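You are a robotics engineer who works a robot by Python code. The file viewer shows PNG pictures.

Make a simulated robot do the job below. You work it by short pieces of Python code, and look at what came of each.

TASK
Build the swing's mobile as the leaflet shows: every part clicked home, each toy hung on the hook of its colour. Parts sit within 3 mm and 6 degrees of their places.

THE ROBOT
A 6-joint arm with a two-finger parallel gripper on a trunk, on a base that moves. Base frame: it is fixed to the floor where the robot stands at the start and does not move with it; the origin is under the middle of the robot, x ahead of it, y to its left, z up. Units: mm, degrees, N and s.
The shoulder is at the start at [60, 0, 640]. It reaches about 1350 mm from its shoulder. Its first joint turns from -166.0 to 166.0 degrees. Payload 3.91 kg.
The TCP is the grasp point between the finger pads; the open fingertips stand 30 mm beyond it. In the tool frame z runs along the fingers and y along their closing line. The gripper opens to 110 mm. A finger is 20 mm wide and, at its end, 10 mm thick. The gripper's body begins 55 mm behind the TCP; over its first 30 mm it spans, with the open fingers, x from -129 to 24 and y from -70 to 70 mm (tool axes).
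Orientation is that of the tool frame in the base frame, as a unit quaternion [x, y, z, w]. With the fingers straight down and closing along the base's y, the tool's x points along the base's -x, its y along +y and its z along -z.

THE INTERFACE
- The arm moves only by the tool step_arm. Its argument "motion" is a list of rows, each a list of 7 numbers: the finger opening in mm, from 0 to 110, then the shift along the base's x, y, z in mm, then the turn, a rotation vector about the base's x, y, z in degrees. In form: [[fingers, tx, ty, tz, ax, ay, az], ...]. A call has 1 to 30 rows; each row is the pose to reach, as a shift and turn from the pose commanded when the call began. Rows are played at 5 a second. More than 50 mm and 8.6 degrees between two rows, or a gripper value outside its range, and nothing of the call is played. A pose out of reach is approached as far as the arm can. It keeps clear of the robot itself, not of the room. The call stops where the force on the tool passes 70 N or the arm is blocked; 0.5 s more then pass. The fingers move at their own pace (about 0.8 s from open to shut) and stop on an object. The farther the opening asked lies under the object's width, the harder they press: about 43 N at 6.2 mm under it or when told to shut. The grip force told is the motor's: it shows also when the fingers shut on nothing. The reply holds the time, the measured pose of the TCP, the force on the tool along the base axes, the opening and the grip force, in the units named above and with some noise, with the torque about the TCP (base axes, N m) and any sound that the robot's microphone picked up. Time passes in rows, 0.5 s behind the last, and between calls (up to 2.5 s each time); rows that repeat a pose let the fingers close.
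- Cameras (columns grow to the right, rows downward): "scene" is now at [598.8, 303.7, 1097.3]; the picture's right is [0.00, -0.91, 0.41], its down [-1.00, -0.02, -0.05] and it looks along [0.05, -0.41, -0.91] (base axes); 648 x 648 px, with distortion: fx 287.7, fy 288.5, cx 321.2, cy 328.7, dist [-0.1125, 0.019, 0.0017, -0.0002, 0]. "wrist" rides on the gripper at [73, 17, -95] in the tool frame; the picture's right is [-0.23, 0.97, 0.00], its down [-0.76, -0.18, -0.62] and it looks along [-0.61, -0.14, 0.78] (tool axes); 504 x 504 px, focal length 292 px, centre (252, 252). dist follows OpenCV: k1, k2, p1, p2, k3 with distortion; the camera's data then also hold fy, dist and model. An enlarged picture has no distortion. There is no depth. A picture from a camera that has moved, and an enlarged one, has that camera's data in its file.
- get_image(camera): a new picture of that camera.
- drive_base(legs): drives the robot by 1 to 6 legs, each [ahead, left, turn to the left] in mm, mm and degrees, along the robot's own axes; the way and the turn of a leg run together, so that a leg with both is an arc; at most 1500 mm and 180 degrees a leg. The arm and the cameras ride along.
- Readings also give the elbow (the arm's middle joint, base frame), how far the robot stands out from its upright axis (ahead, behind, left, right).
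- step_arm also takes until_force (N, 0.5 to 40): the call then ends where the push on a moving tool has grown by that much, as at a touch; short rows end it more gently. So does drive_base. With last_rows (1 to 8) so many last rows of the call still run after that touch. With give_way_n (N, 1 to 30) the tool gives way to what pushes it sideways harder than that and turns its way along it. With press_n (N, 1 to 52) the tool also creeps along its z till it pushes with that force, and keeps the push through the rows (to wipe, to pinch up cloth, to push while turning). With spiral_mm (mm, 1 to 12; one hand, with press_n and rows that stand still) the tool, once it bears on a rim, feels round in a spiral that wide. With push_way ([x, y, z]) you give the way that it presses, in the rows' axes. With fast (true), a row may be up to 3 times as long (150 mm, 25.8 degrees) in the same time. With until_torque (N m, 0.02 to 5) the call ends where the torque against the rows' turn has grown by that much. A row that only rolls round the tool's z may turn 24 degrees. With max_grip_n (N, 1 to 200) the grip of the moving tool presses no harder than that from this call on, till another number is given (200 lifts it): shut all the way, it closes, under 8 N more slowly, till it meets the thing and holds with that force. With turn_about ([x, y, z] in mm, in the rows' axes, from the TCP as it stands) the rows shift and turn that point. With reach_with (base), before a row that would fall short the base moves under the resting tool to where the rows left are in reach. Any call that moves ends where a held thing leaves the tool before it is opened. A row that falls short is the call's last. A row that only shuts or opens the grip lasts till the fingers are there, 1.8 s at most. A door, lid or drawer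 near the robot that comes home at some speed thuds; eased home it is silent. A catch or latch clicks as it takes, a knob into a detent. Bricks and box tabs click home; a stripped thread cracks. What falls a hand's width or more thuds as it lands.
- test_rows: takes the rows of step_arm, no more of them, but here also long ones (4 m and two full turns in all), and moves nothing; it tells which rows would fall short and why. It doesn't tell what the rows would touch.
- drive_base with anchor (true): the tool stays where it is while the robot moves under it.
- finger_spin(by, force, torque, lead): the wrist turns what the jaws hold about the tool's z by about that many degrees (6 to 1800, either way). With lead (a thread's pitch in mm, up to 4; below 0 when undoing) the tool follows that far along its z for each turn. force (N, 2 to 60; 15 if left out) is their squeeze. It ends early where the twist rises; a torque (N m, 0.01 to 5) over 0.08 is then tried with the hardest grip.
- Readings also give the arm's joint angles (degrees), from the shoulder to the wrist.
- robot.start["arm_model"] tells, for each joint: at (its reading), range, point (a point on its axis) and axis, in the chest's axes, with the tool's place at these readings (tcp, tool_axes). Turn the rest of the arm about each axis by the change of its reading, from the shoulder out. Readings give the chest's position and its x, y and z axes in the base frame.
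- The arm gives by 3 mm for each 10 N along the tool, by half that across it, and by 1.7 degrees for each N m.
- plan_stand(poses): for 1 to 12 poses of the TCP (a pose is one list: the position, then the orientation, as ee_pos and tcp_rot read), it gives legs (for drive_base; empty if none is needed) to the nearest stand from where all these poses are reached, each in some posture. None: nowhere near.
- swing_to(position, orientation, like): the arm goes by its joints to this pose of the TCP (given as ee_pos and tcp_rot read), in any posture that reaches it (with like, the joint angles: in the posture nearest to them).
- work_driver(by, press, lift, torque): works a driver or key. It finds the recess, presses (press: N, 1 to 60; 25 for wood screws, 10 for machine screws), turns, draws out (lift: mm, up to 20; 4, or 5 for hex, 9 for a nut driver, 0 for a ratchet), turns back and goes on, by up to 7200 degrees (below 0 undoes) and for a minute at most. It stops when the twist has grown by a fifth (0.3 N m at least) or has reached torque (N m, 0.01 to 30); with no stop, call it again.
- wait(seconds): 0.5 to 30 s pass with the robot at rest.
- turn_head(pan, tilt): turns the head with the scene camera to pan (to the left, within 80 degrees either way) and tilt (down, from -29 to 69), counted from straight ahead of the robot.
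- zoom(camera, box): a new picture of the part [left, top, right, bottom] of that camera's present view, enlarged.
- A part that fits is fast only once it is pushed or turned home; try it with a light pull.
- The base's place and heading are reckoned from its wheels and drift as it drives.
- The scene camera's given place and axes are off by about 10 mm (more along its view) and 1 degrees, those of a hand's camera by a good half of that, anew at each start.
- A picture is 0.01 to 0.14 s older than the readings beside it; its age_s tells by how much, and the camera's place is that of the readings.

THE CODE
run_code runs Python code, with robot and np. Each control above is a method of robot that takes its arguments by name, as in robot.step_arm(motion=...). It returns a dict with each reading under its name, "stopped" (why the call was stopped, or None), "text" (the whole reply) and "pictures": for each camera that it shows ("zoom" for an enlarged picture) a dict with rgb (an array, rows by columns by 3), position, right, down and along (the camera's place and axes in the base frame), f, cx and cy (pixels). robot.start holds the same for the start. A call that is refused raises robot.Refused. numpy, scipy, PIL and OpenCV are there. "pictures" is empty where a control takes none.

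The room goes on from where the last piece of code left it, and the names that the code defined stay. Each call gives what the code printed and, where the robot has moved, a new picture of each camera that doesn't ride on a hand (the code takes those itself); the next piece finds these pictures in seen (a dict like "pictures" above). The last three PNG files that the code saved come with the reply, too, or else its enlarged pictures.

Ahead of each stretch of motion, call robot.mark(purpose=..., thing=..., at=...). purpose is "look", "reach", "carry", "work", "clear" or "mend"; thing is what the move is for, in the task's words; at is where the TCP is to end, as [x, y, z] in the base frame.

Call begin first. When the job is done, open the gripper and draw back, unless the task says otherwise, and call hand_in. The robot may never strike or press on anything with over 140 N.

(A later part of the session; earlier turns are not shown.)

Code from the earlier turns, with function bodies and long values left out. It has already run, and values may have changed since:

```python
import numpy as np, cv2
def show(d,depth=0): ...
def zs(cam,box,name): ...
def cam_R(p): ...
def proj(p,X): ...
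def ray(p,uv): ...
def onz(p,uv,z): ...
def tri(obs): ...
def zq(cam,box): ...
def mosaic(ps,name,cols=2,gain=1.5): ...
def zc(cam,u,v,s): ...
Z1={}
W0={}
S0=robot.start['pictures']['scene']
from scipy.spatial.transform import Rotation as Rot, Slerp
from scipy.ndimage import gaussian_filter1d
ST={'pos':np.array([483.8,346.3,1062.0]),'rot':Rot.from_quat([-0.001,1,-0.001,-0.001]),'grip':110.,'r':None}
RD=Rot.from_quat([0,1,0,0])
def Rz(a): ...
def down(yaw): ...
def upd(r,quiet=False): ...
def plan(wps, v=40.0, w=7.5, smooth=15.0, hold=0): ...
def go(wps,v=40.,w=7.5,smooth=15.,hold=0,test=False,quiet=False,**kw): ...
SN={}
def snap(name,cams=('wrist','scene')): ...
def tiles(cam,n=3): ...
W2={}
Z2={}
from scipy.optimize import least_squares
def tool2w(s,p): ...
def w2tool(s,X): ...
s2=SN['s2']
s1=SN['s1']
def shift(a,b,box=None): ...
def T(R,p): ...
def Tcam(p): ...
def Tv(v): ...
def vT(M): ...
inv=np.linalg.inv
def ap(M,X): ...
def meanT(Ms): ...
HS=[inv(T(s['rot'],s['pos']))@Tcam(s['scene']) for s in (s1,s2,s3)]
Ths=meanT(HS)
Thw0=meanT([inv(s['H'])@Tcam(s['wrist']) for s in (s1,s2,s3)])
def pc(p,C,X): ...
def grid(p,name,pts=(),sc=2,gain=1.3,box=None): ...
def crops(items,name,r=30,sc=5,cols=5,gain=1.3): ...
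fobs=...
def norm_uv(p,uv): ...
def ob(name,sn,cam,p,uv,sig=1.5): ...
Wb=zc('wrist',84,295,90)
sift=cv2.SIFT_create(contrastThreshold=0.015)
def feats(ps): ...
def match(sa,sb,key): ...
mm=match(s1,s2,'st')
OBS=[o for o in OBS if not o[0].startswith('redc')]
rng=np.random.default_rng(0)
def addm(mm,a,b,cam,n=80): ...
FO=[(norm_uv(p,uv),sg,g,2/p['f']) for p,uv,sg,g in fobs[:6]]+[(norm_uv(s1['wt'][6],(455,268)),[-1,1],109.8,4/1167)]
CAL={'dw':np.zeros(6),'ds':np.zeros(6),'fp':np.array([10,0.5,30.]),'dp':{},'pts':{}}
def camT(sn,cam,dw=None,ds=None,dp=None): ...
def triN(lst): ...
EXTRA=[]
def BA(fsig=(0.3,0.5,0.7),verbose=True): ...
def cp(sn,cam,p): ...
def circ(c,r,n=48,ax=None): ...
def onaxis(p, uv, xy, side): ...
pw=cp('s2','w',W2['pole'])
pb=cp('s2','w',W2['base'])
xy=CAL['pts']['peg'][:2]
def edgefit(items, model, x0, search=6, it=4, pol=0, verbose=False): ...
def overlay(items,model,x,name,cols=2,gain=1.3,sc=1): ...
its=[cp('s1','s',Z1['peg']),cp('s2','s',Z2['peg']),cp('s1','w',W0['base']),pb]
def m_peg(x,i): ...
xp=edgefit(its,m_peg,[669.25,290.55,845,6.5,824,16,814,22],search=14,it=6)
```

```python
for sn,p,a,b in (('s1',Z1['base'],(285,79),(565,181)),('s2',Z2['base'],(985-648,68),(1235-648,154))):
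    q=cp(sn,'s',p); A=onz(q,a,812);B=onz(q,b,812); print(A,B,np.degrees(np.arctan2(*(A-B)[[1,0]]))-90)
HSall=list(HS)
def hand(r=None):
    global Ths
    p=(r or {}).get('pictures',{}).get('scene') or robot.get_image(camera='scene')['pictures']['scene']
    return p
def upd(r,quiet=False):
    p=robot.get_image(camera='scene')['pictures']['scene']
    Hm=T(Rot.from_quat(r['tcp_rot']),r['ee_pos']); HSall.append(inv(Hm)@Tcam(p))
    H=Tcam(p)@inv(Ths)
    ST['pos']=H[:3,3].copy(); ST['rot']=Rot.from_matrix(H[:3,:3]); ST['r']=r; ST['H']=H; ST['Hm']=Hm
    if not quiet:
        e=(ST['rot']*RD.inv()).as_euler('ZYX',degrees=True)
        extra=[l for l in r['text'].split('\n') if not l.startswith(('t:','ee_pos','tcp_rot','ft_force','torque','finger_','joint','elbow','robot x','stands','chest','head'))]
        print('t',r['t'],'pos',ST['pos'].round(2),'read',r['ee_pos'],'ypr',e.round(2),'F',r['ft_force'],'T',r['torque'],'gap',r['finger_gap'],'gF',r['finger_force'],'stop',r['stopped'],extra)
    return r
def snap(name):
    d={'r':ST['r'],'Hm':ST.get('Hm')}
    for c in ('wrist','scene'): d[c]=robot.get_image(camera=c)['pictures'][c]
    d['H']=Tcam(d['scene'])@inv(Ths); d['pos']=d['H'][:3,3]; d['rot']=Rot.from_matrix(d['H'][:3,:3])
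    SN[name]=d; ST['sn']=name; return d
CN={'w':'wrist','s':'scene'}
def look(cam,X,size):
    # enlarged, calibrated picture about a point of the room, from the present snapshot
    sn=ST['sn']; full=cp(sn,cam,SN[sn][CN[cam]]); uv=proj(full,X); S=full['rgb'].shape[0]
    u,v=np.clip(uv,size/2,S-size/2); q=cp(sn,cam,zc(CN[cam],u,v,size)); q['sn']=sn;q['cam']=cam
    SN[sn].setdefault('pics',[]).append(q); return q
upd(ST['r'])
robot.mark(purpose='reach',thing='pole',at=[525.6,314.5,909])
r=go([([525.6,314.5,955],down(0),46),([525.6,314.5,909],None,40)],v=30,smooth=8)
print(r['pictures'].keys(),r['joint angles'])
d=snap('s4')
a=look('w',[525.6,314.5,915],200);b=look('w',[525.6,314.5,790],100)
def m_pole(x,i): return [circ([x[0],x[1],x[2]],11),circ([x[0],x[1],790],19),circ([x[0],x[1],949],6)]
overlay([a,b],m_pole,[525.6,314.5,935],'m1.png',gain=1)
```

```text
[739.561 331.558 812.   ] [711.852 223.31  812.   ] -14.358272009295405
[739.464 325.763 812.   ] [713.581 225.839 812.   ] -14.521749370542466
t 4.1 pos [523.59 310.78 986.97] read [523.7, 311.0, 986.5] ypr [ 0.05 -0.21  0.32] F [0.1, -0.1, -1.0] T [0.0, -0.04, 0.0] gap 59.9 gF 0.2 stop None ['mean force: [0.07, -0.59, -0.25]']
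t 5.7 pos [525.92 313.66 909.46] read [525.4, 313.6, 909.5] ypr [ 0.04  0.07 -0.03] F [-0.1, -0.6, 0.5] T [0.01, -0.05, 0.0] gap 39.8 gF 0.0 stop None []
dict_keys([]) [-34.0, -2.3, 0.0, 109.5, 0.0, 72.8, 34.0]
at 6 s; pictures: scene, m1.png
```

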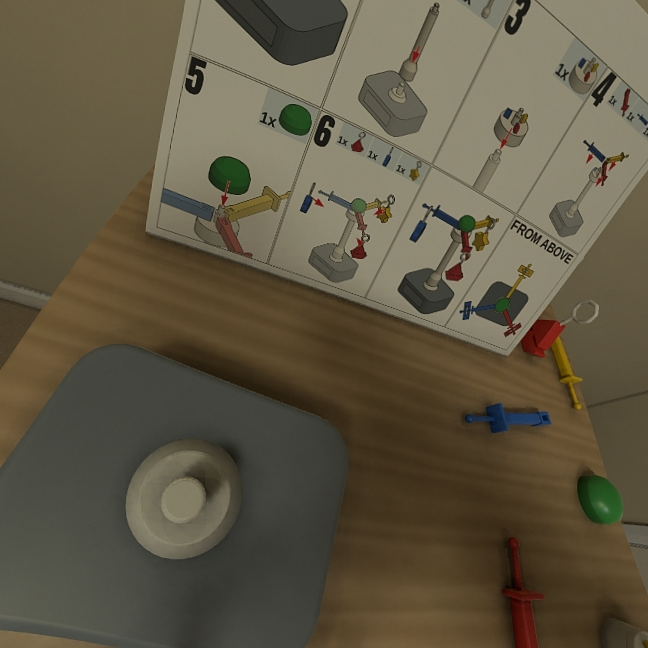

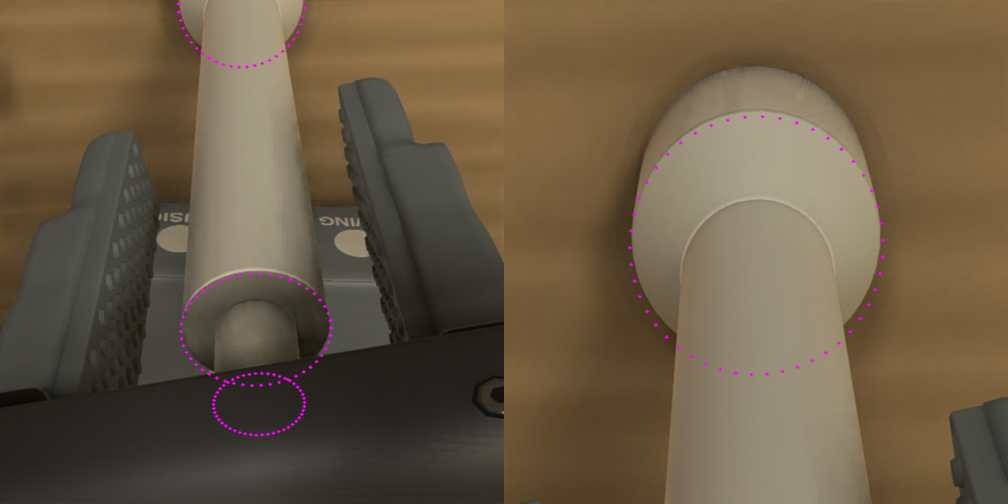

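```python
s4=SN['s4']; s4['st']=tiles('scene',4)
mm=match(s2,s4,'st'); print(len(mm)); addm(mm,'s2','s4','s',60)
mm=match(s1,s4,'st'); print(len(mm)); addm(mm,'s1','s4','s',60)
pa,pb_=a,b
g1=look('s',CAL['pts']['peg'],130); g2=look('s',CAL['pts']['redball'],108); g3=look('s',[736,-15,766],108)
g4=look('w',CAL['pts']['redball'],84);g5=look('w',CAL['pts']['swing'],84);g6=look('w',[514,200,830],130)
mosaic([g1,g2,g3,g4,g5,g6],'m1.png',cols=3,gain=1.3)
for g,n in ((g1,'peg'),(g2,'redball'),(g3,'blueball'),(g3,'bluec'),(g4,'redball'),(g5,'swing'),(g6,'ringgap')): print(n,proj(g,CAL['pts'][n]))
```

```text
315
164
peg [346.693 299.901]
redball [309.702 309.964]
blueball [ 87.873 318.294]
bluec [530.172 299.735]
redball [142.136 251.957]
swing [251.765 251.761]
ringgap [174.153 332.632]
at 6 s; pictures: m1.png
```

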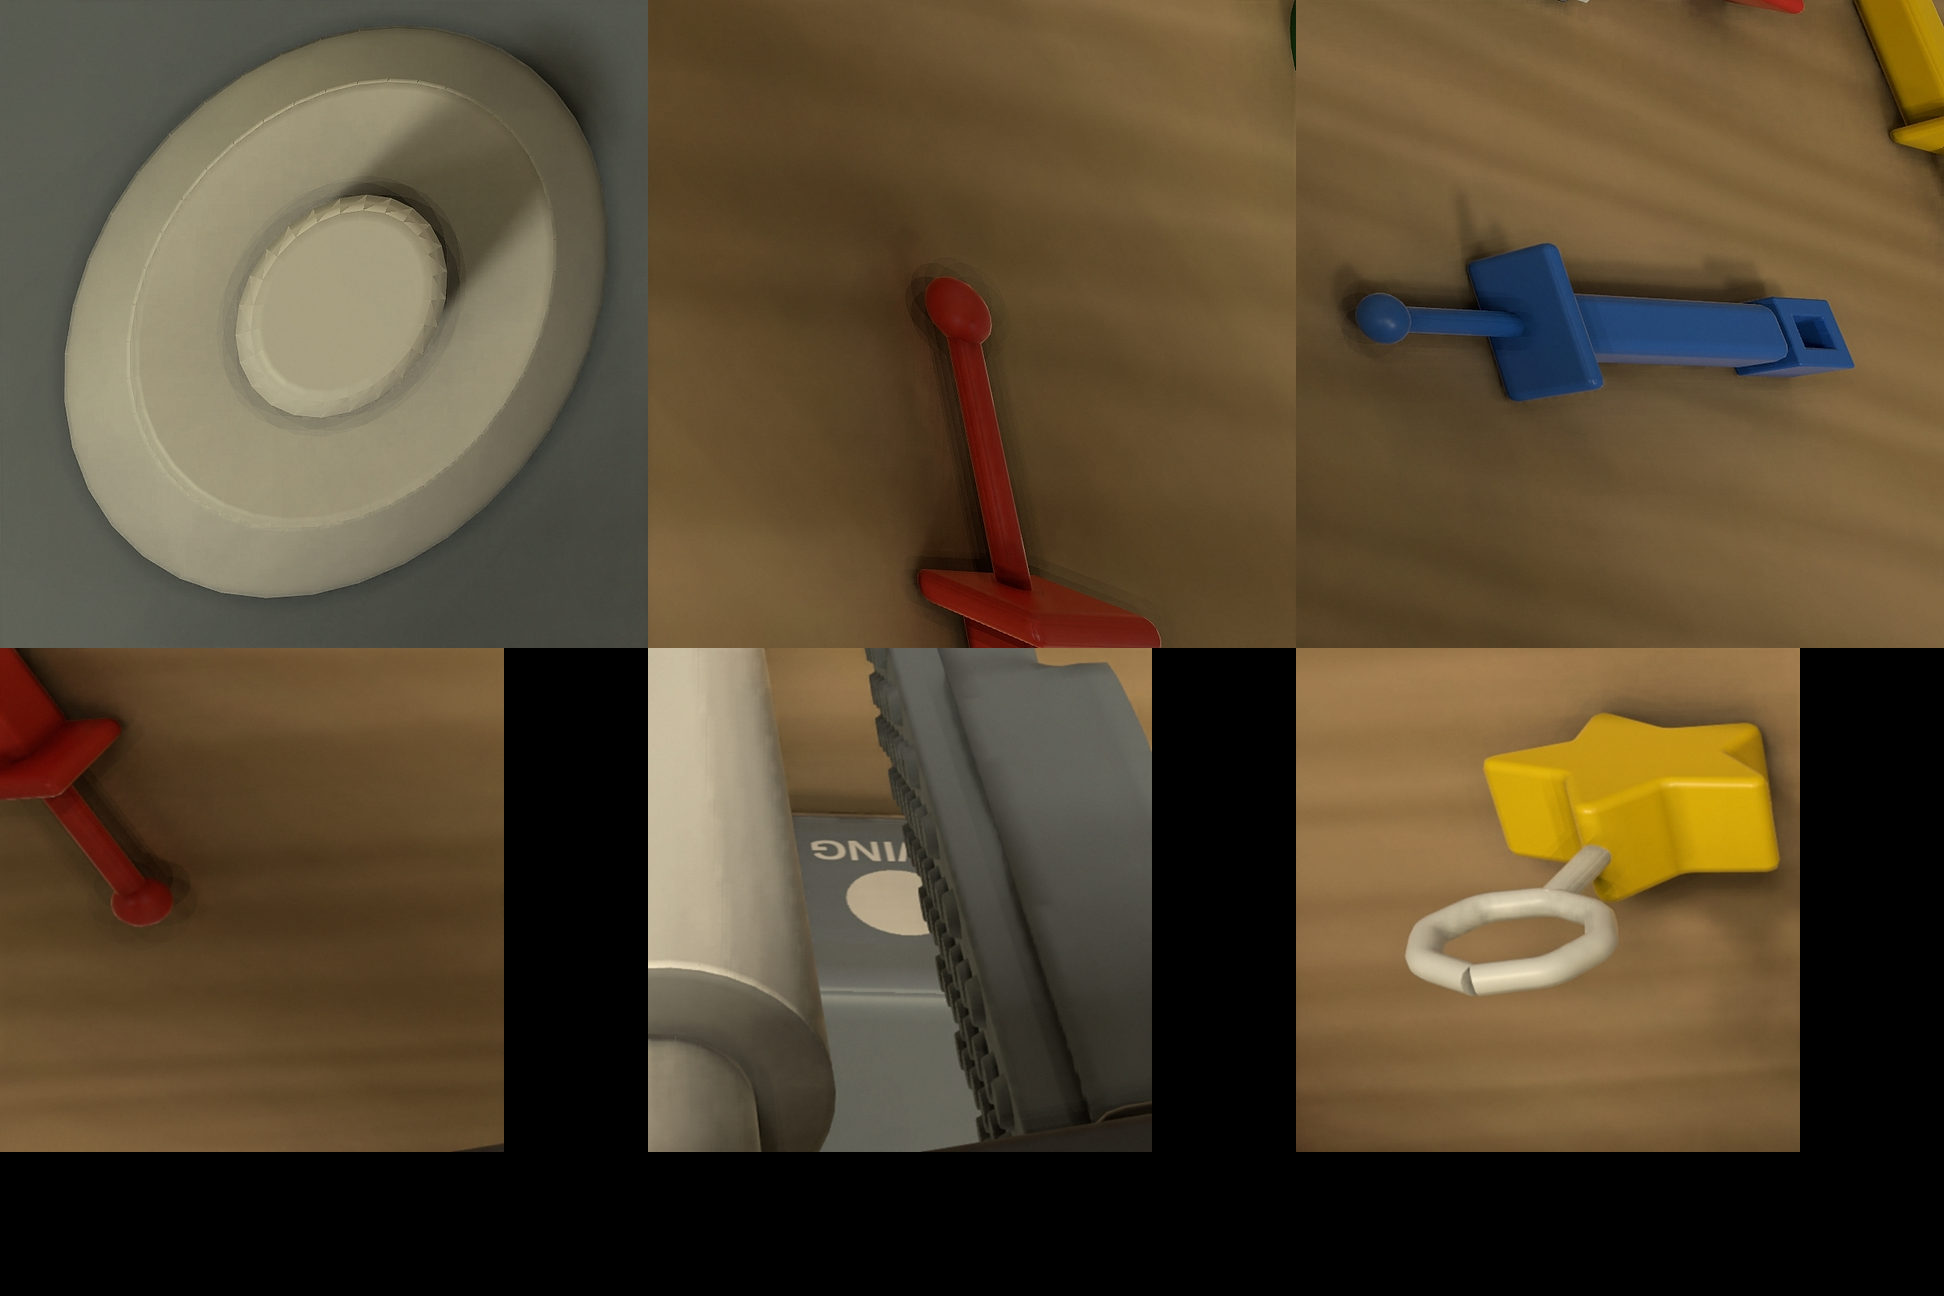

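```python
ob('peg','s4','s',g1,(342,304),2.5);ob('redball','s4','s',g2,(311,312));ob('blueball','s4','s',g3,(87,318));ob('bluec','s4','s',g3,(531,300));ob('redball','s4','w',g4,(141.5,253));ob('ringgap','s4','w',g6,(174,333),3)
BA()
def rc(q): 
    z=cp(q['sn'],q['cam'],q); return z
def arc(c,r,a0,a1,n=30):
    t=np.radians(np.linspace(a0,a1,n)); return np.array(c)+r*np.stack([np.cos(t),np.sin(t),0*t],1)
its=[cp('s1','w',W0['pole']),cp('s2','w',W2['pole']),rc(pa),rc(pb_)]
def m_pole(x,i):
    sh=arc([x[0],x[1],x[2]],x[3],60,300); b1=arc([x[0],x[1],x[4]],x[5],80,280); b0=arc([x[0],x[1],x[6]],x[5],135,225); nk=arc([x[0],x[1],x[7]],x[3],110,250)
    return [[sh,b1,b0,nk],[sh,b1,b0,nk],[sh[5:25]],[b1,b0,nk]][i]
xq=edgefit(its,m_pole,[525.4,314.5,934,11,788,19,758,806],search=9,it=6)
overlay(its,m_pole,xq,'m1.png',gain=1,cols=4)
```

```text
cost 262.06508048115273 n 251
dw [-4.304  7.759 -6.264 -0.437  0.529  0.104] [0.305 0.555 1.015 0.116 0.104 0.111]
ds [  0.046   2.036 -12.236   0.389  -0.28    0.508] [0.691 0.85  1.234 0.072 0.075 0.147]
fp [ 9.685  0.859 30.204] [0.11  0.238 0.686]
wcam in tool [  72.796   13.488 -104.923]
finger res [ 0.   0.4 -0.1 -0.1 -0.8 -0.1 -0.4 -0.1  0.8  0.1  0.7 -0.5  0.2  0.5]
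blueball [729.13  47.36 766.92] [1.08 1.   1.57] [('s1s', 0.5), ('s2s', 0.6), ('s3w', 0.5), ('s4s', 0.4)]
bluec [740.49 -80.61 773.31] [1.25 1.4  1.6 ] [('s3w', 0.2), ('s1s', 0.9), ('s2s', 0.7), ('s4s', 0.4)]
peg [668.84 290.62 847.48] [0.96 0.42 1.41] [('s1w', 0.8), ('s2w', 0.3), ('s1s', 1.7), ('s2s', 1.1), ('s4s', 1.9)]
poletop [525.44 314.53 949.49] [0.66 0.24 1.22] [('s1w', 0.7), ('s2w', 0.5), ('s0s', 0.2)]
redball [619.23  21.28 766.62] [0.93 0.91 1.43] [('s1s', 0.4), ('s2s', 1.2), ('s1w', 0.3), ('s2w', 0.8), ('s4s', 0.7), ('s4w', 0.2)]
redc1 [491.71  33.02 773.11] [0.89 1.26 1.8 ] [('s1s', 0.0), ('s1w', 0.0)]
redc2 [493.84  46.75 772.94] [0.88 1.2  1.8 ] [('s1s', 0.2), ('s1w', 0.2)]
ringgap [513.92 200.62 859.03] [0.66 0.69 1.5 ] [('s1w', 0.2), ('s2w', 0.5), ('s1s', 0.6), ('s4w', 0.4)]
swing [620.74 337.89 790.39] [3.54 0.52 6.25] [('s1w', 0.4), ('s2w', 0.4)]
fit [526.05 314.49 933.27  11.07 785.5   18.86 757.88 800.67] sd [0.11 0.03 0.22 0.03 0.37 0.04 0.43 0.35] med 0.48 n 350
at 6 s; pictures: none, as the robot has not moved
```

View /workdir/runs/start0/m1.png

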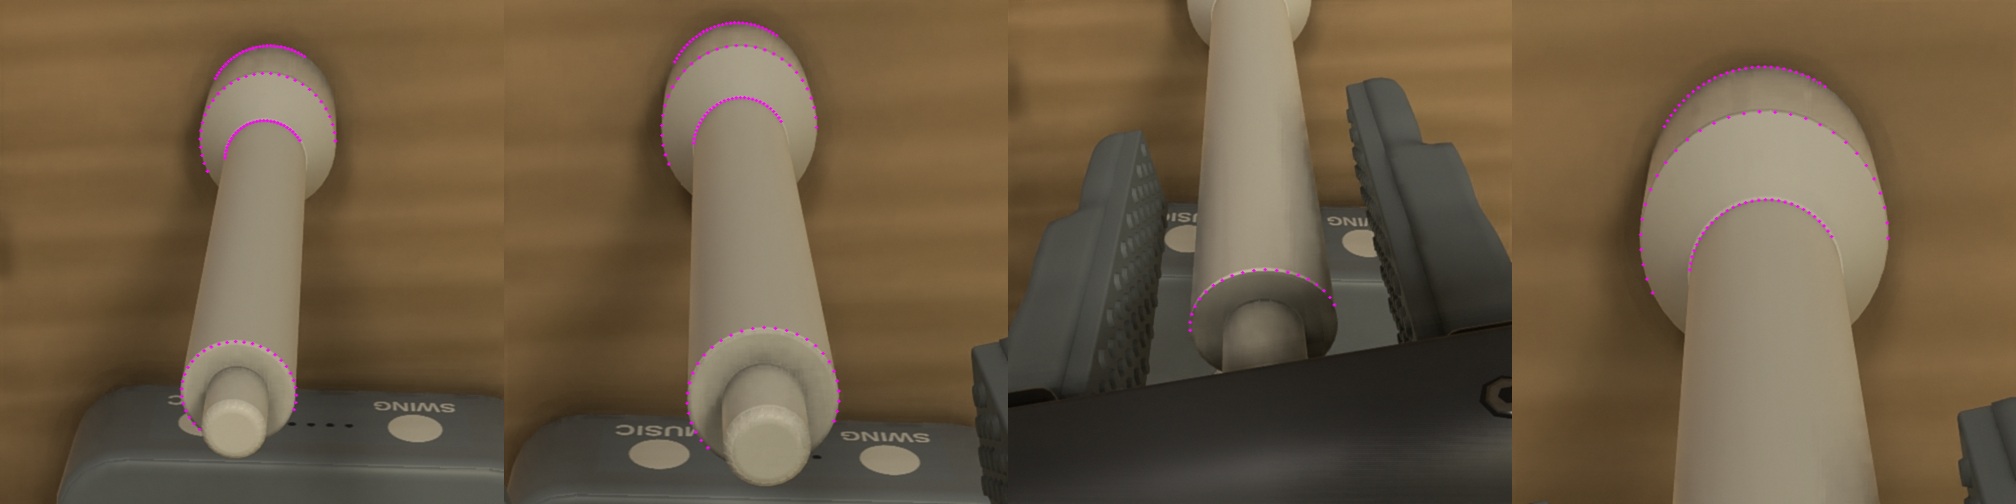

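```python
NPIC=[0]
def fn():
    NPIC[0]+=1; return 'p%03d.png'%NPIC[0]
def grip(g,d=(0,0,0),n=2,**kw):
    r=robot.step_arm(motion=[[g,*map(float,d),0,0,0]]*n,**kw); ST['grip']=g; return upd(r)
r=grip(10,(0,0.8,0))
d=snap('s5'); h1=look('w',[525.6,314.5,790],100); h2=look('w',[525.6,314.5,925],130)
Hg=d['H'].copy()
print('shift',shift(pb_,h1))
assert 17<r['finger_gap']<24
robot.mark(purpose='carry',thing='pole',at=[668.8,290.6,975])
r=go([([530,314,1000],None,None),([600,302,1022],None,None),([668.8,290.6,1022],down(0),None),([668.8,290.6,1012],None,None)],v=35,smooth=14,hold=1)
d=snap('s6'); Xb=ap(d['H']@inv(Hg),[525.9,314.5,758]); print(Xb)
k1=look('w',ap(d['H']@inv(Hg),[525.6,314.5,790]),100); k2=look('w',[668.8,290.6,845],110)
mosaic([h1,k1,k2],fn(),cols=3,gain=1.1)
```

```text
t 6.5 pos [525.81 315.06 909.23] read [524.6, 314.7, 908.2] ypr [ 0.02  0.09 -0.18] F [-0.5, -1.0, 1.4] T [-0.11, 0.05, -0.02] gap 21.2 gF 42.7 stop None []
shift (array([1.92 , 0.025], dtype=float32), 0.96)
t 8.9 pos [ 669.05  292.52 1011.14] read [668.3, 292.3, 1010.7] ypr [ 0.03  0.15 -0.08] F [0.0, -0.7, -0.5] T [0.03, -0.01, 0.02] gap 21.2 gF 43.1 stop None []
[668.994 292.229 859.905]
at 9 s; pictures: scene, p001.png
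```

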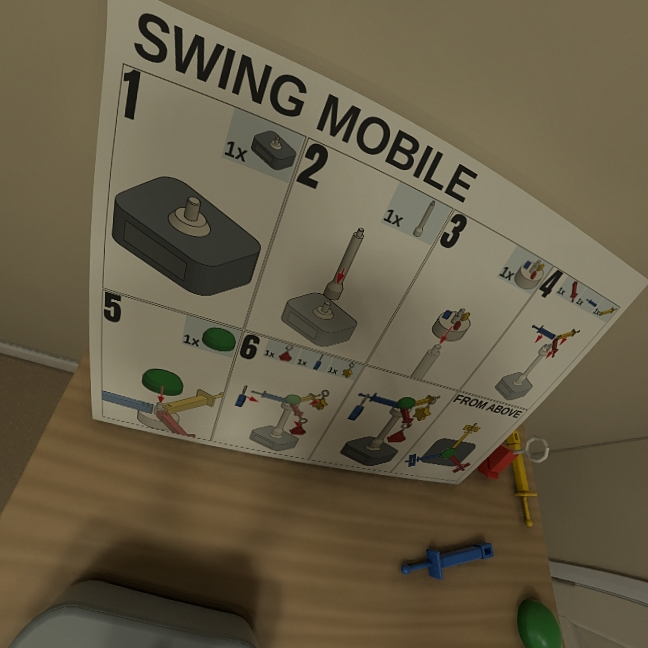

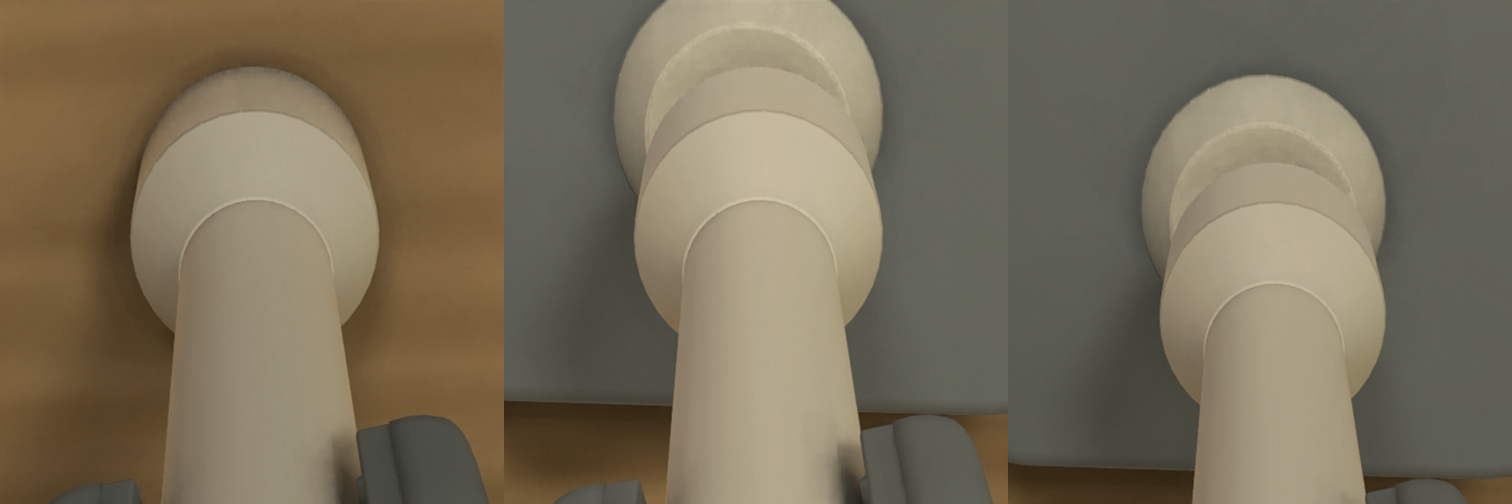

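```python
print(np.array([vT(inv(Ths)@M) for M in HSall]).round(2))
def m_bb(x,i):
    return [arc([x[0],x[1],x[2]],x[3],110,250),arc([x[0],x[1],x[4]],x[5],115,245),arc([x[6],x[7],x[8]],18.86,80,280),arc([x[6],x[7],x[8]-27.6],18.86,140,220)]
its2=[cp('s1','s',Z1['peg']),cp('s2','s',Z2['peg']),rc(g1),cp('s1','w',W0['base']),cp('s2','w',W2['base']),k2]
def m_boss(x,i):
    L=[circ([x[0],x[1],x[2]],x[3]),circ([x[0],x[1],x[4]],x[5])]
    if i>=3: L=[L[0][10:39],L[1][10:39]]
    if i==5: L=[L[0][3:-3],L[1][4:-4]]
    return L
xb=edgefit(its2,m_boss,[668.8,290.6,814,26,824,19],search=9,it=6)
for i,q in enumerate(its2):
    edgefit([q],lambda x,j:m_boss(np.r_[x,xb[2:]],i),xb[:2],search=5)
def m_bell(x,i): return [arc([x[0],x[1],x[2]],18.86,80,280),arc([x[0],x[1],x[2]-27.6],18.86,140,220),arc([x[0],x[1],x[2]+15.2],11.07,110,250)]
xe=edgefit([k1],lambda x,i:m_bell(np.r_[x,Xb[2]+27.5],i),[Xb[0],Xb[1]],search=5)
```

```text
[[ 0.01  0.18 -0.01  0.    0.01  0.11]
 [-0.25 -0.06  0.37 -0.   -0.   -0.06]
 [ 0.24 -0.12 -0.36  0.   -0.01 -0.05]
 [ 0.24 -0.12 -0.36  0.   -0.01 -0.05]
 [-0.35 -0.57  0.11  0.1  -0.14 -0.07]
 [-0.23 -1.7  -0.49  0.07 -0.1  -0.08]
 [-0.3  -1.05 -0.36  0.13 -0.08 -0.08]]
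fit [668.84 290.71 814.97  25.6  825.18  18.96] sd [0.02 0.02 0.13 0.03 0.18 0.03] med 0.75 n 448
fit [668.5  290.82] sd [0.04 0.05] med 0.75 n 96
fit [668.86 290.68] sd [0.03 0.03] med 0.72 n 96
fit [668.79 290.72] sd [0.04 0.03] med 0.93 n 96
fit [668.66 290.76] sd [0.05 0.04] med 0.28 n 58
fit [668.96 290.73] sd [0.04 0.03] med 0.27 n 58
fit [669.2  291.19] sd [0.11 0.09] med 0.77 n 44
fit [669.11 292.45] sd [0.01 0.01] med 0.25 n 89
at 9 s; pictures: none, as the robot has not moved
```

```python
def rows(lst,**kw):
    r=robot.step_arm(motion=[[float(ST['grip'])]+[float(a) for a in (list(l)+[0,0,0])[:6]] for l in lst],**kw); return upd(r)
robot.mark(purpose='carry',thing='pole',at=[668.9,291,976])
r=rows([(-0.1,-1.5,-4),(-0.1,-1.5,-8)]+[(-0.1,-1.5,-z) for z in np.arange(11,39,3)],until_force=8)
d=snap('s7'); print(ap(d['H']@inv(Hg),[525.9,314.5,758]))
k2=look('w',[668.8,290.6,845],110); mosaic([k2],fn(),cols=1,gain=1.1)
```

```text
t 10.8 pos [668.3  289.42 998.17] read [667.4, 288.0, 998.7] ypr [ 0.03 -0.01  0.02] F [0.8, 0.1, 1.5] T [0.06, -0.08, 0.0] gap 21.2 gF 42.7 stop stopped in row 7: the force on the tool changed by as much as was asked; the commanded pose now lies on the row's line, as far along as the tool got ["stopped in row 7: the force on the tool changed by as much as was asked; the commanded pose now lies on the row's line, as far along as the tool got"]
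[668.652 289.406 846.937]
at 11 s; pictures: scene, p002.png
```

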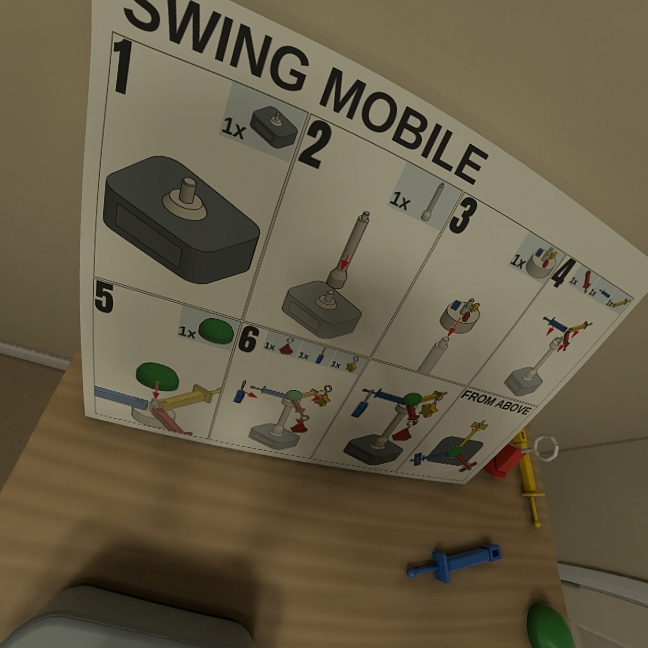

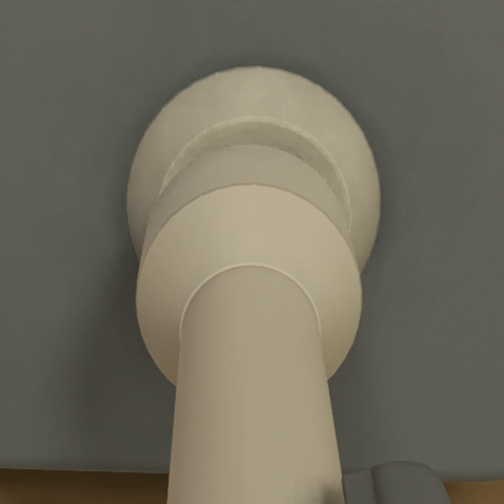

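```python
Xb=ap(d['H']@inv(Hg),[525.9,314.5,758])
edgefit([k2],lambda x,j:m_boss(np.r_[x,xb[2:]],5),xb[:2],search=6)
xe=edgefit([k2],lambda x,i:m_bell(np.r_[x,Xb[2]+27.5],i),[Xb[0],Xb[1]],search=6)
print(vT(inv(Ths)@HSall[-1]),ST['r']['joint angles'],ST['r']['head pan, tilt'],ST['r']['chest position'],ST['r']['chest axes'])
for n in ('s4','s5','s6','s7'):
    s=SN[n]; Hw=Tcam(s['wrist'])@inv(Thw0); print(n,'scene',s['H'][:3,3],'read',s['Hm'][:3,3],'wrist',Hw[:3,3],s['r']['joint angles'],s['r']['head pan, tilt'],s['r']['chest position'],s['r']['chest axes'][2])
```

```text
fit [669.28 291.14] sd [0.04 0.04] med 0.46 n 44
fit [668.7  289.55] sd [0.01 0.01] med 0.25 n 90
[-1.866 -0.94   0.296  0.06  -0.085 -0.105] [-25.4, 7.2, 0.0, 89.3, 0.0, 83.3, 25.4] [-21.9, -28.6] [62.9, 1.5, 639.1] [[1.0, 0.0, -0.0033], [0.0, 1.0, -0.0011], [0.0033, 0.0011, 1.0]]
s4 scene [525.92  313.659 909.459] read [525.4 313.6 909.5] wrist [526.906 314.157 909.111] [-34.0, -2.3, 0.0, 109.5, 0.0, 72.8, 34.0] [-21.9, -28.6] [61.6, 1.4, 639.4] [0.0025, 0.001, 1.0]
s5 scene [525.808 315.056 909.235] read [524.6 314.7 908.2] wrist [526.357 313.619 908.935] [-34.1, -2.2, 0.0, 109.5, -0.2, 72.9, 34.2] [-21.9, -28.6] [61.6, 1.3, 639.4] [0.0024, 0.001, 1.0]
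s6 scene [ 669.049  292.524 1011.14 ] read [ 668.3  292.3 1010.7] wrist [ 668.12   291.585 1012.7  ] [-25.7, 7.4, 0.0, 87.7, -0.1, 84.9, 25.7] [-21.9, -28.6] [63.0, 1.6, 639.1] [0.0035, 0.0012, 1.0]
s7 scene [668.298 289.423 998.173] read [667.4 288.  998.7] wrist [667.34  288.348 999.462] [-25.4, 7.2, 0.0, 89.3, 0.0, 83.3, 25.4] [-21.9, -28.6] [62.9, 1.5, 639.1] [0.0033, 0.0011, 1.0]
at 11 s; pictures: none, as the robot has not moved
```

```python
r=rows([(0.2,0.7,0.4),(0.4,1.4,0.4),(0.4,1.4,-0.5),(0.4,1.4,-2)]+[(0.4,1.4,-z) for z in np.arange(4,27,3)],until_force=8)
d=snap('s8'); print(ap(d['H']@inv(Hg),[525.9,314.5,758]))
k2=look('w',[668.8,290.6,845],110); mosaic([k2],fn(),cols=1,gain=1.1)
```

```text
t 13.4 pos [668.82 291.05 975.28] read [668.4, 290.3, 976.3] ypr [ 0.04 -0.03 -0.04] F [0.3, 0.0, 3.4] T [0.0, -0.01, -0.03] gap 21.2 gF 43.1 stop None []
[669.226 290.874 824.047]
at 13 s; pictures: scene, p003.png
```

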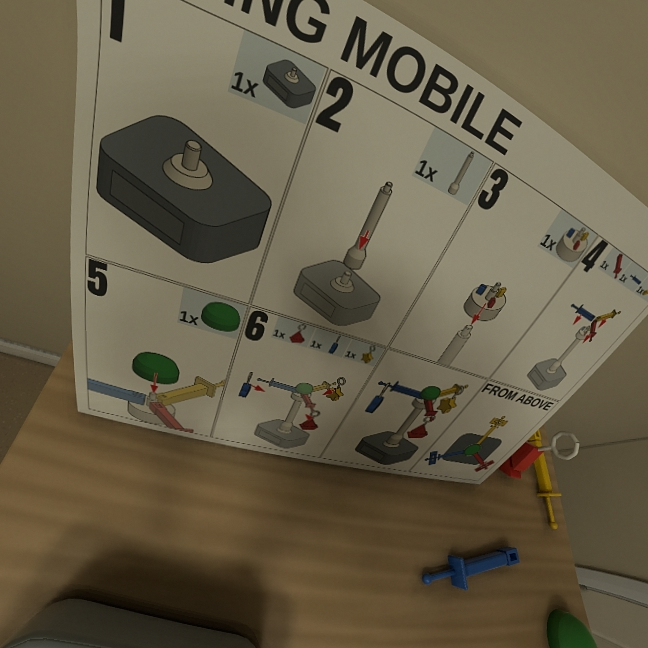

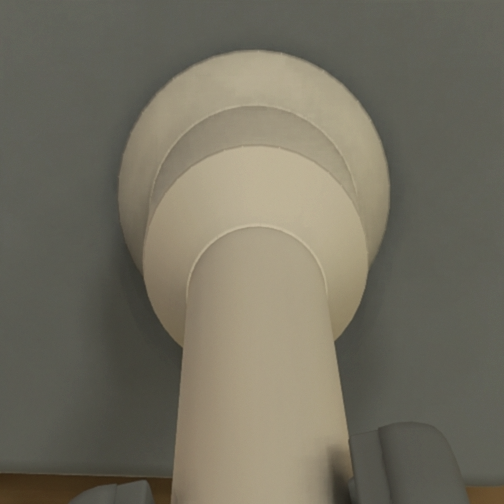

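```python
robot.mark(purpose='work',thing='pole',at=[668.8,291,974])
r=rows([(0,0,-z) for z in np.arange(1.5,12.1,1.5)],until_force=25)
print(r['text'])
```

```text
t 15.8 pos [669.56 291.06 974.36] read [669.5, 290.2, 974.2] ypr [ 0.07  0.11 -0.03] F [0.1, -0.4, 2.5] T [0.01, 0.02, 0.03] gap 21.2 gF 43.4 stop stopped in row 8: the force on the tool changed by as much as was asked; the commanded pose now lies on the row's line, as far along as the tool got ['heard: snap', "stopped in row 8: the force on the tool changed by as much as was asked; the commanded pose now lies on the row's line, as far along as the tool got"]
t: 15.8
ee_pos: [669.5, 290.2, 974.2]
tcp_rot: [0.0, 1.0, -0.001, -0.002]
ft_force: [0.1, -0.4, 2.5]
torque: [0.01, 0.02, 0.03]
finger_gap: 21.2
finger_force: 43.4
joint angles: [-25.5, 7.5, 0.0, 91.4, 0.0, 81.0, 25.5]
elbow: [170.9, 53.1, 1220.2]
joints allow a turn about the tool's z of: [140.0, -190.0]
robot x, y, heading: [1.7, -0.7, -0.3]
stands out: [832.0, 305.0, 351.0, 305.0]
chest position: [62.8, 1.4, 639.1]
chest axes: [[1.0, -0.0001, -0.0032], [0.0001, 1.0, -0.001], [0.0032, 0.001, 1.0]]
head pan, tilt: [-21.9, -28.6]
heard: snap
stopped in row 8: the force on the tool changed by as much as was asked; the commanded pose now lies on the row's line, as far along as the tool got
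at 16 s; pictures: scene
```

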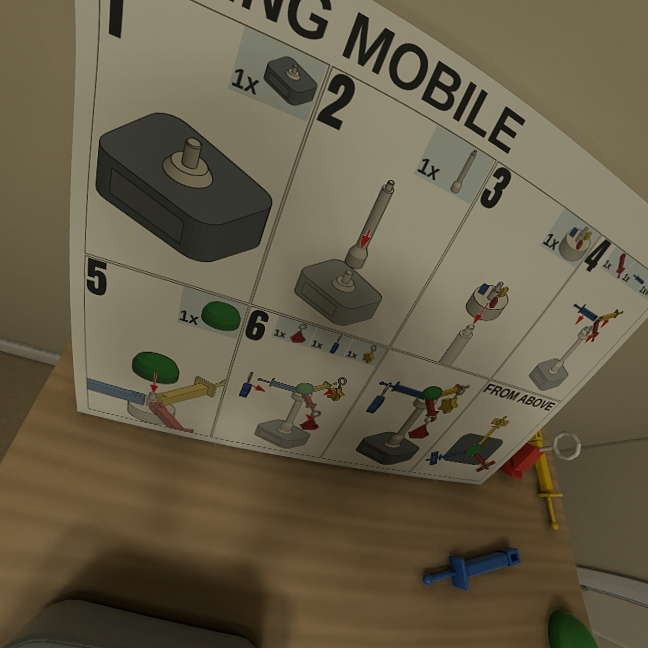

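```python
r=rows([(0,0,1),(0,0,2),(0,0,2.8),(0,0,2.8),(0,0,2.8)])
d=snap('s9'); k2=look('w',[668.8,290.6,845],110); k3=look('w',[668.8,290.6,990],130)
mosaic([k2,k3],fn(),cols=2,gain=1.1)
```

```text
t 16.9 pos [669.55 291.2  974.42] read [669.5, 290.3, 974.2] ypr [ 0.12  0.1  -0.06] F [-0.8, -4.6, -5.7] T [0.0, -0.06, 0.07] gap 21.2 gF 42.8 stop None ['mean force: [-1.07, -3.32, -5.84]']
at 17 s; pictures: scene, p004.png
```

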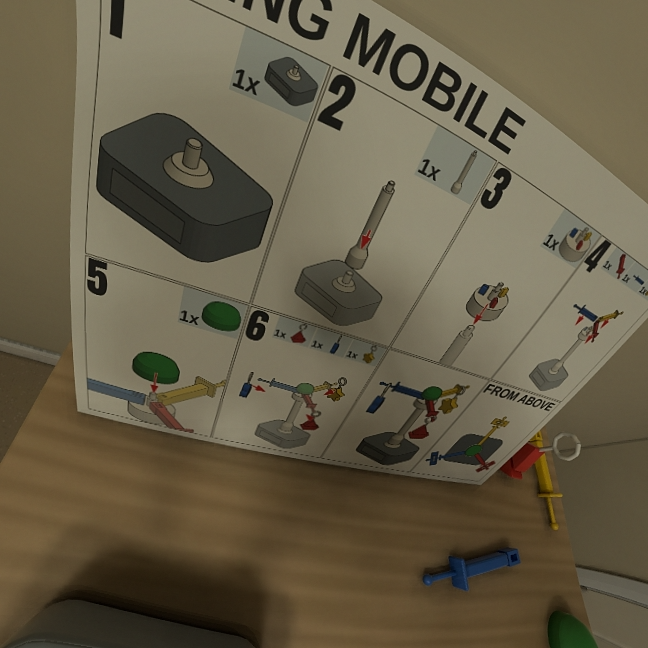

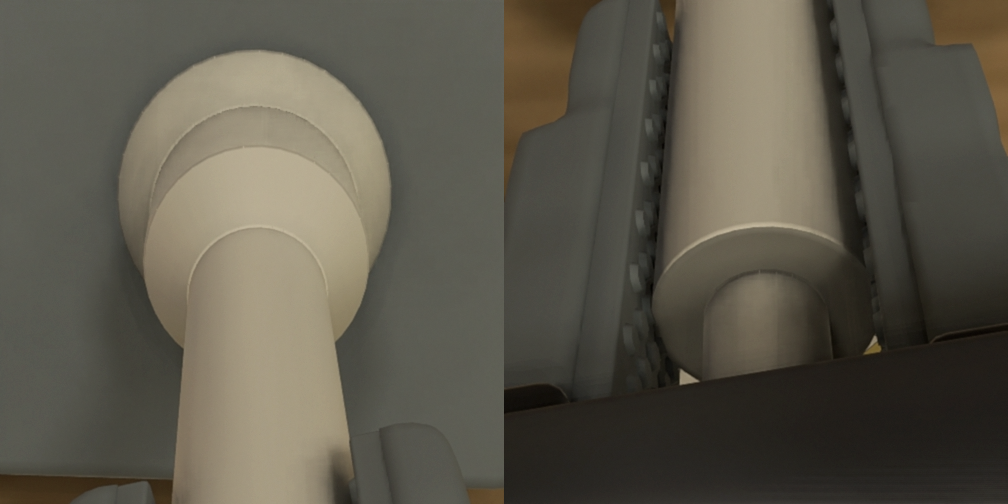

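```python
POLE=ap(SN['s9']['H']@inv(Hg),[525.9,314.5,933.3]); print('pole shoulder',POLE)
ZT=758.5
q=cp('s1','s',Z1['hub'])
def m_hub(x,i): return [circ([x[0],x[1],x[2]],x[3]),arc([x[0],x[1],ZT],x[3],10,130)]
print(onz(q,(340,322),ZT+24))
xh=edgefit([q],m_hub,[*onz(q,(340,322),ZT+24),29],search=12,it=6)
for n,uv in (('yel',(300,203)),('yel2',(312,257)),('blue1',(298,382)),('blue2',(313,351))): print(n,onz(q,uv,xh[2])-np.r_[xh[:2],0])
print('pin',onaxis(q,(436,344),xh[:2],0))
for n,uv in (('yel',(352,234)),('blue',(353,393))):
    v=onz(q,uv,xh[2]+12)[:2]-xh[:2]; print(n,v,np.linalg.norm(v),np.degrees(np.arctan2(v[1],v[0])))
overlay([q],m_hub,xh,fn(),cols=1)
q=cp('s1','s',Z1['cap']);print('cap',onz(q,(305,308),ZT+12))
q=cp('s1','s',Z1['yel']);print('yel ball',onz(q,(385,576),ZT+7.5),'hole',onz(q,(330,311),ZT+15),'boat',onz(q,(225,380),ZT+10),'boat ring',onz(q,(372,268),ZT+85),'blue ring',onz(q,(390,68),ZT+85))
```

```text
pole shoulder [669.645 290.599 998.481]
[513.071 -95.482 782.5  ]
fit [513.13 -99.9  779.16  29.07] sd [0.03 0.05 0.05 0.03] med 0.29 n 78
yel [ 23.487   3.352 779.156]
yel2 [ 12.283   4.246 779.156]
blue1 [-10.828  20.835 779.156]
blue2 [ -5.705  12.803 779.156]
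pin (0.45, 804.34)
yel [19.22   1.927] 19.3166379139521 5.724383841693242
blue [-10.212  16.979] 19.813555131700486 121.02374820614912
cap [ 641.626 -136.556  770.5  ]
yel ball [ 753.396 -172.521  766.   ] hole [ 869.347 -179.356  773.5  ] boat [ 828.337 -109.801  768.5  ] boat ring [ 845.186 -110.585  843.5  ] blue ring [ 951.47  -166.012  843.5  ]
at 17 s; pictures: p005.png
```

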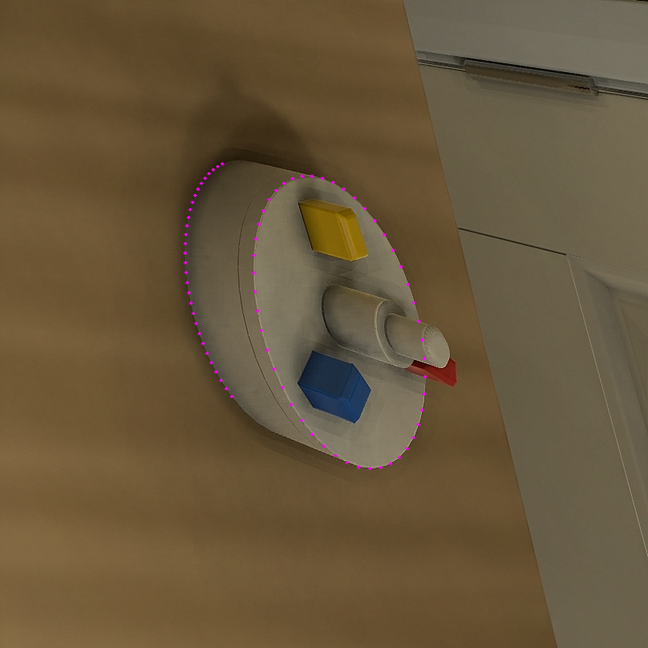

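```python
def release(g,wps,v=40.,pre=1,**kw):
    ST['grip']=g
    rw,g2=plan(wps,v,**kw); rw=np.vstack([[[g,0,0,0,0,0,0]]*pre,rw]); assert len(rw)<=30,len(rw)
    r=robot.step_arm(motion=rw.tolist()); ST['grip']=g2; return upd(r)
robot.mark(purpose='clear',thing='pole',at=[665,280,1062])
r=release(44,[([669.5,291,1062],None,50)],v=35)
d=snap('s10'); k1=look('w',POLE+[0,0,10],90); k2=look('w',[668.8,290.6,830],100); d['st']=tiles('scene',4)
robot.mark(purpose='reach',thing='hub',at=[513,-99,791])
r=go([([620,190,1062],None,60),([513,-99,930],down(0),84),([513,-99,868],None,84)],v=45,smooth=25,hold=1)
d=snap('s11'); d['st']=tiles('scene',4)
k3=look('w',[513,-99,782],130); k4=look('w',[641,-136,770],100)
mosaic([k1,k2,k3,d['wrist']],fn(),cols=2,gain=1.1)
```

```text
t 19.9 pos [ 670.21  291.01 1063.74] read [670.0, 290.8, 1064.3] ypr [-0.38  0.21 -0.22] F [-0.3, 0.4, -0.2] T [-0.01, -0.01, 0.0] gap 49.9 gF 0.1 stop None []
t 24.0 pos [510.54 -98.44 869.69] read [509.8, -99.4, 870.6] ypr [ 0.29 -0.09  0.48] F [0.5, 0.3, 0.0] T [-0.01, -0.01, -0.02] gap 83.9 gF 0.1 stop None []
at 24 s; pictures: scene, p006.png
```

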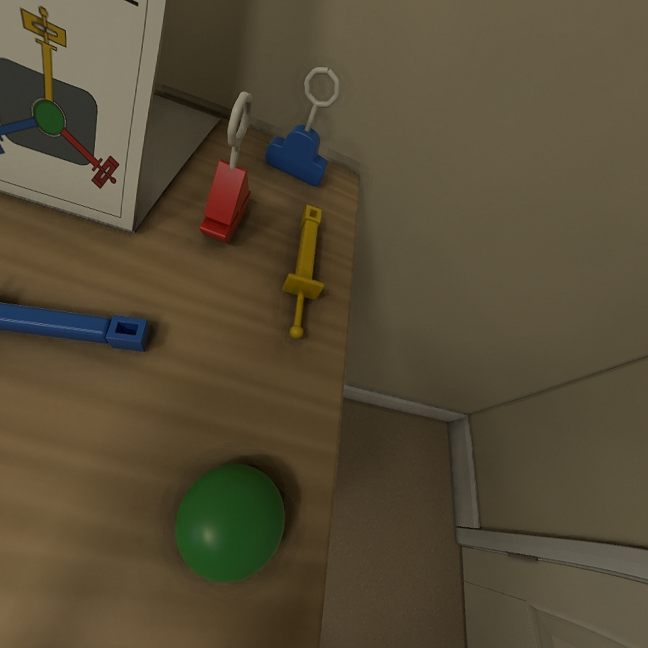

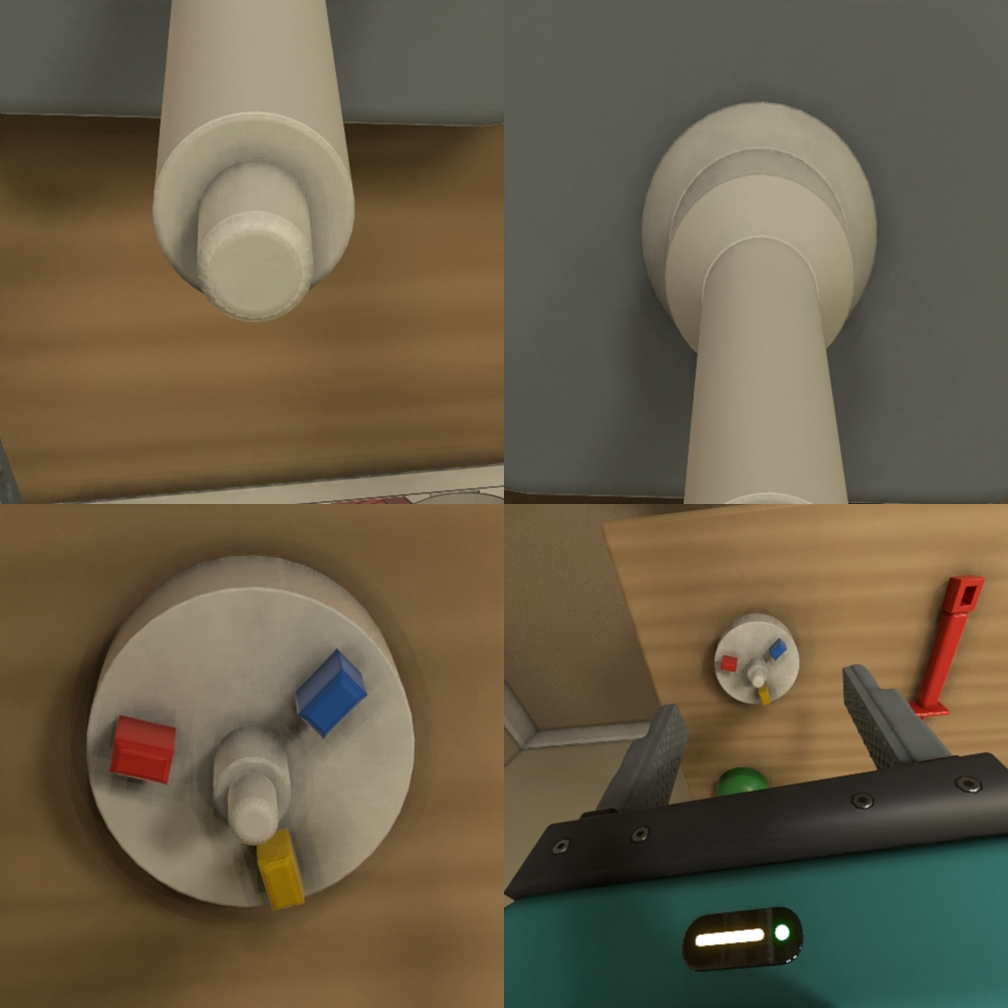

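```python
print(np.array([vT(inv(M@inv(Ths))) for M in HSall]).round(2))
P11={}
P11['boat']=look('s',[845,-110,810],170);P11['btoy']=look('s',[951,-166,810],140);P11['yel']=look('s',[812,-176,766],160);P11['cap']=look('s',[641,-136,770],170)
P11['bhole']=look('s',[734,-68,770],108);P11['rhole']=look('w',[502,38,770],84);P11['hub']=k3;P11['red']=look('w',[550,30,766],180)
P10={'top':k1,'foot':k2}
mosaic([P11[k] for k in ('boat','btoy','yel','cap')],fn(),gain=1.5)
mosaic([P11[k] for k in ('bhole','rhole','red')],fn(),gain=1.3,cols=3)
```

```text
[[-0.07 -0.26 -0.16  0.04  0.04 -0.09]
 [ 0.18  0.03 -0.32 -0.03 -0.02  0.05]
 [-0.11  0.22  0.48 -0.02 -0.02  0.05]
 [-0.11  0.22  0.48 -0.02 -0.02  0.05]
 [ 0.52 -0.06 -0.04  0.09  0.04  0.15]
 [ 1.21 -0.35  1.04  0.05  0.02  0.13]
 [ 0.75 -0.22  0.44  0.03  0.08  0.14]
 [ 0.9  -1.42 -0.53  0.02  0.01  0.15]
 [ 0.42 -0.75 -1.02  0.08  0.03  0.15]
 [ 0.07 -0.86  0.16  0.09  0.12  0.07]
 [ 0.05 -0.9   0.22  0.05  0.01  0.12]
 [ 0.21 -0.21 -0.56  0.12  0.02 -0.04]
 [ 0.74 -0.95 -0.92  0.13  0.09 -0.06]]
at 24 s; pictures: p007.png, p008.png
```

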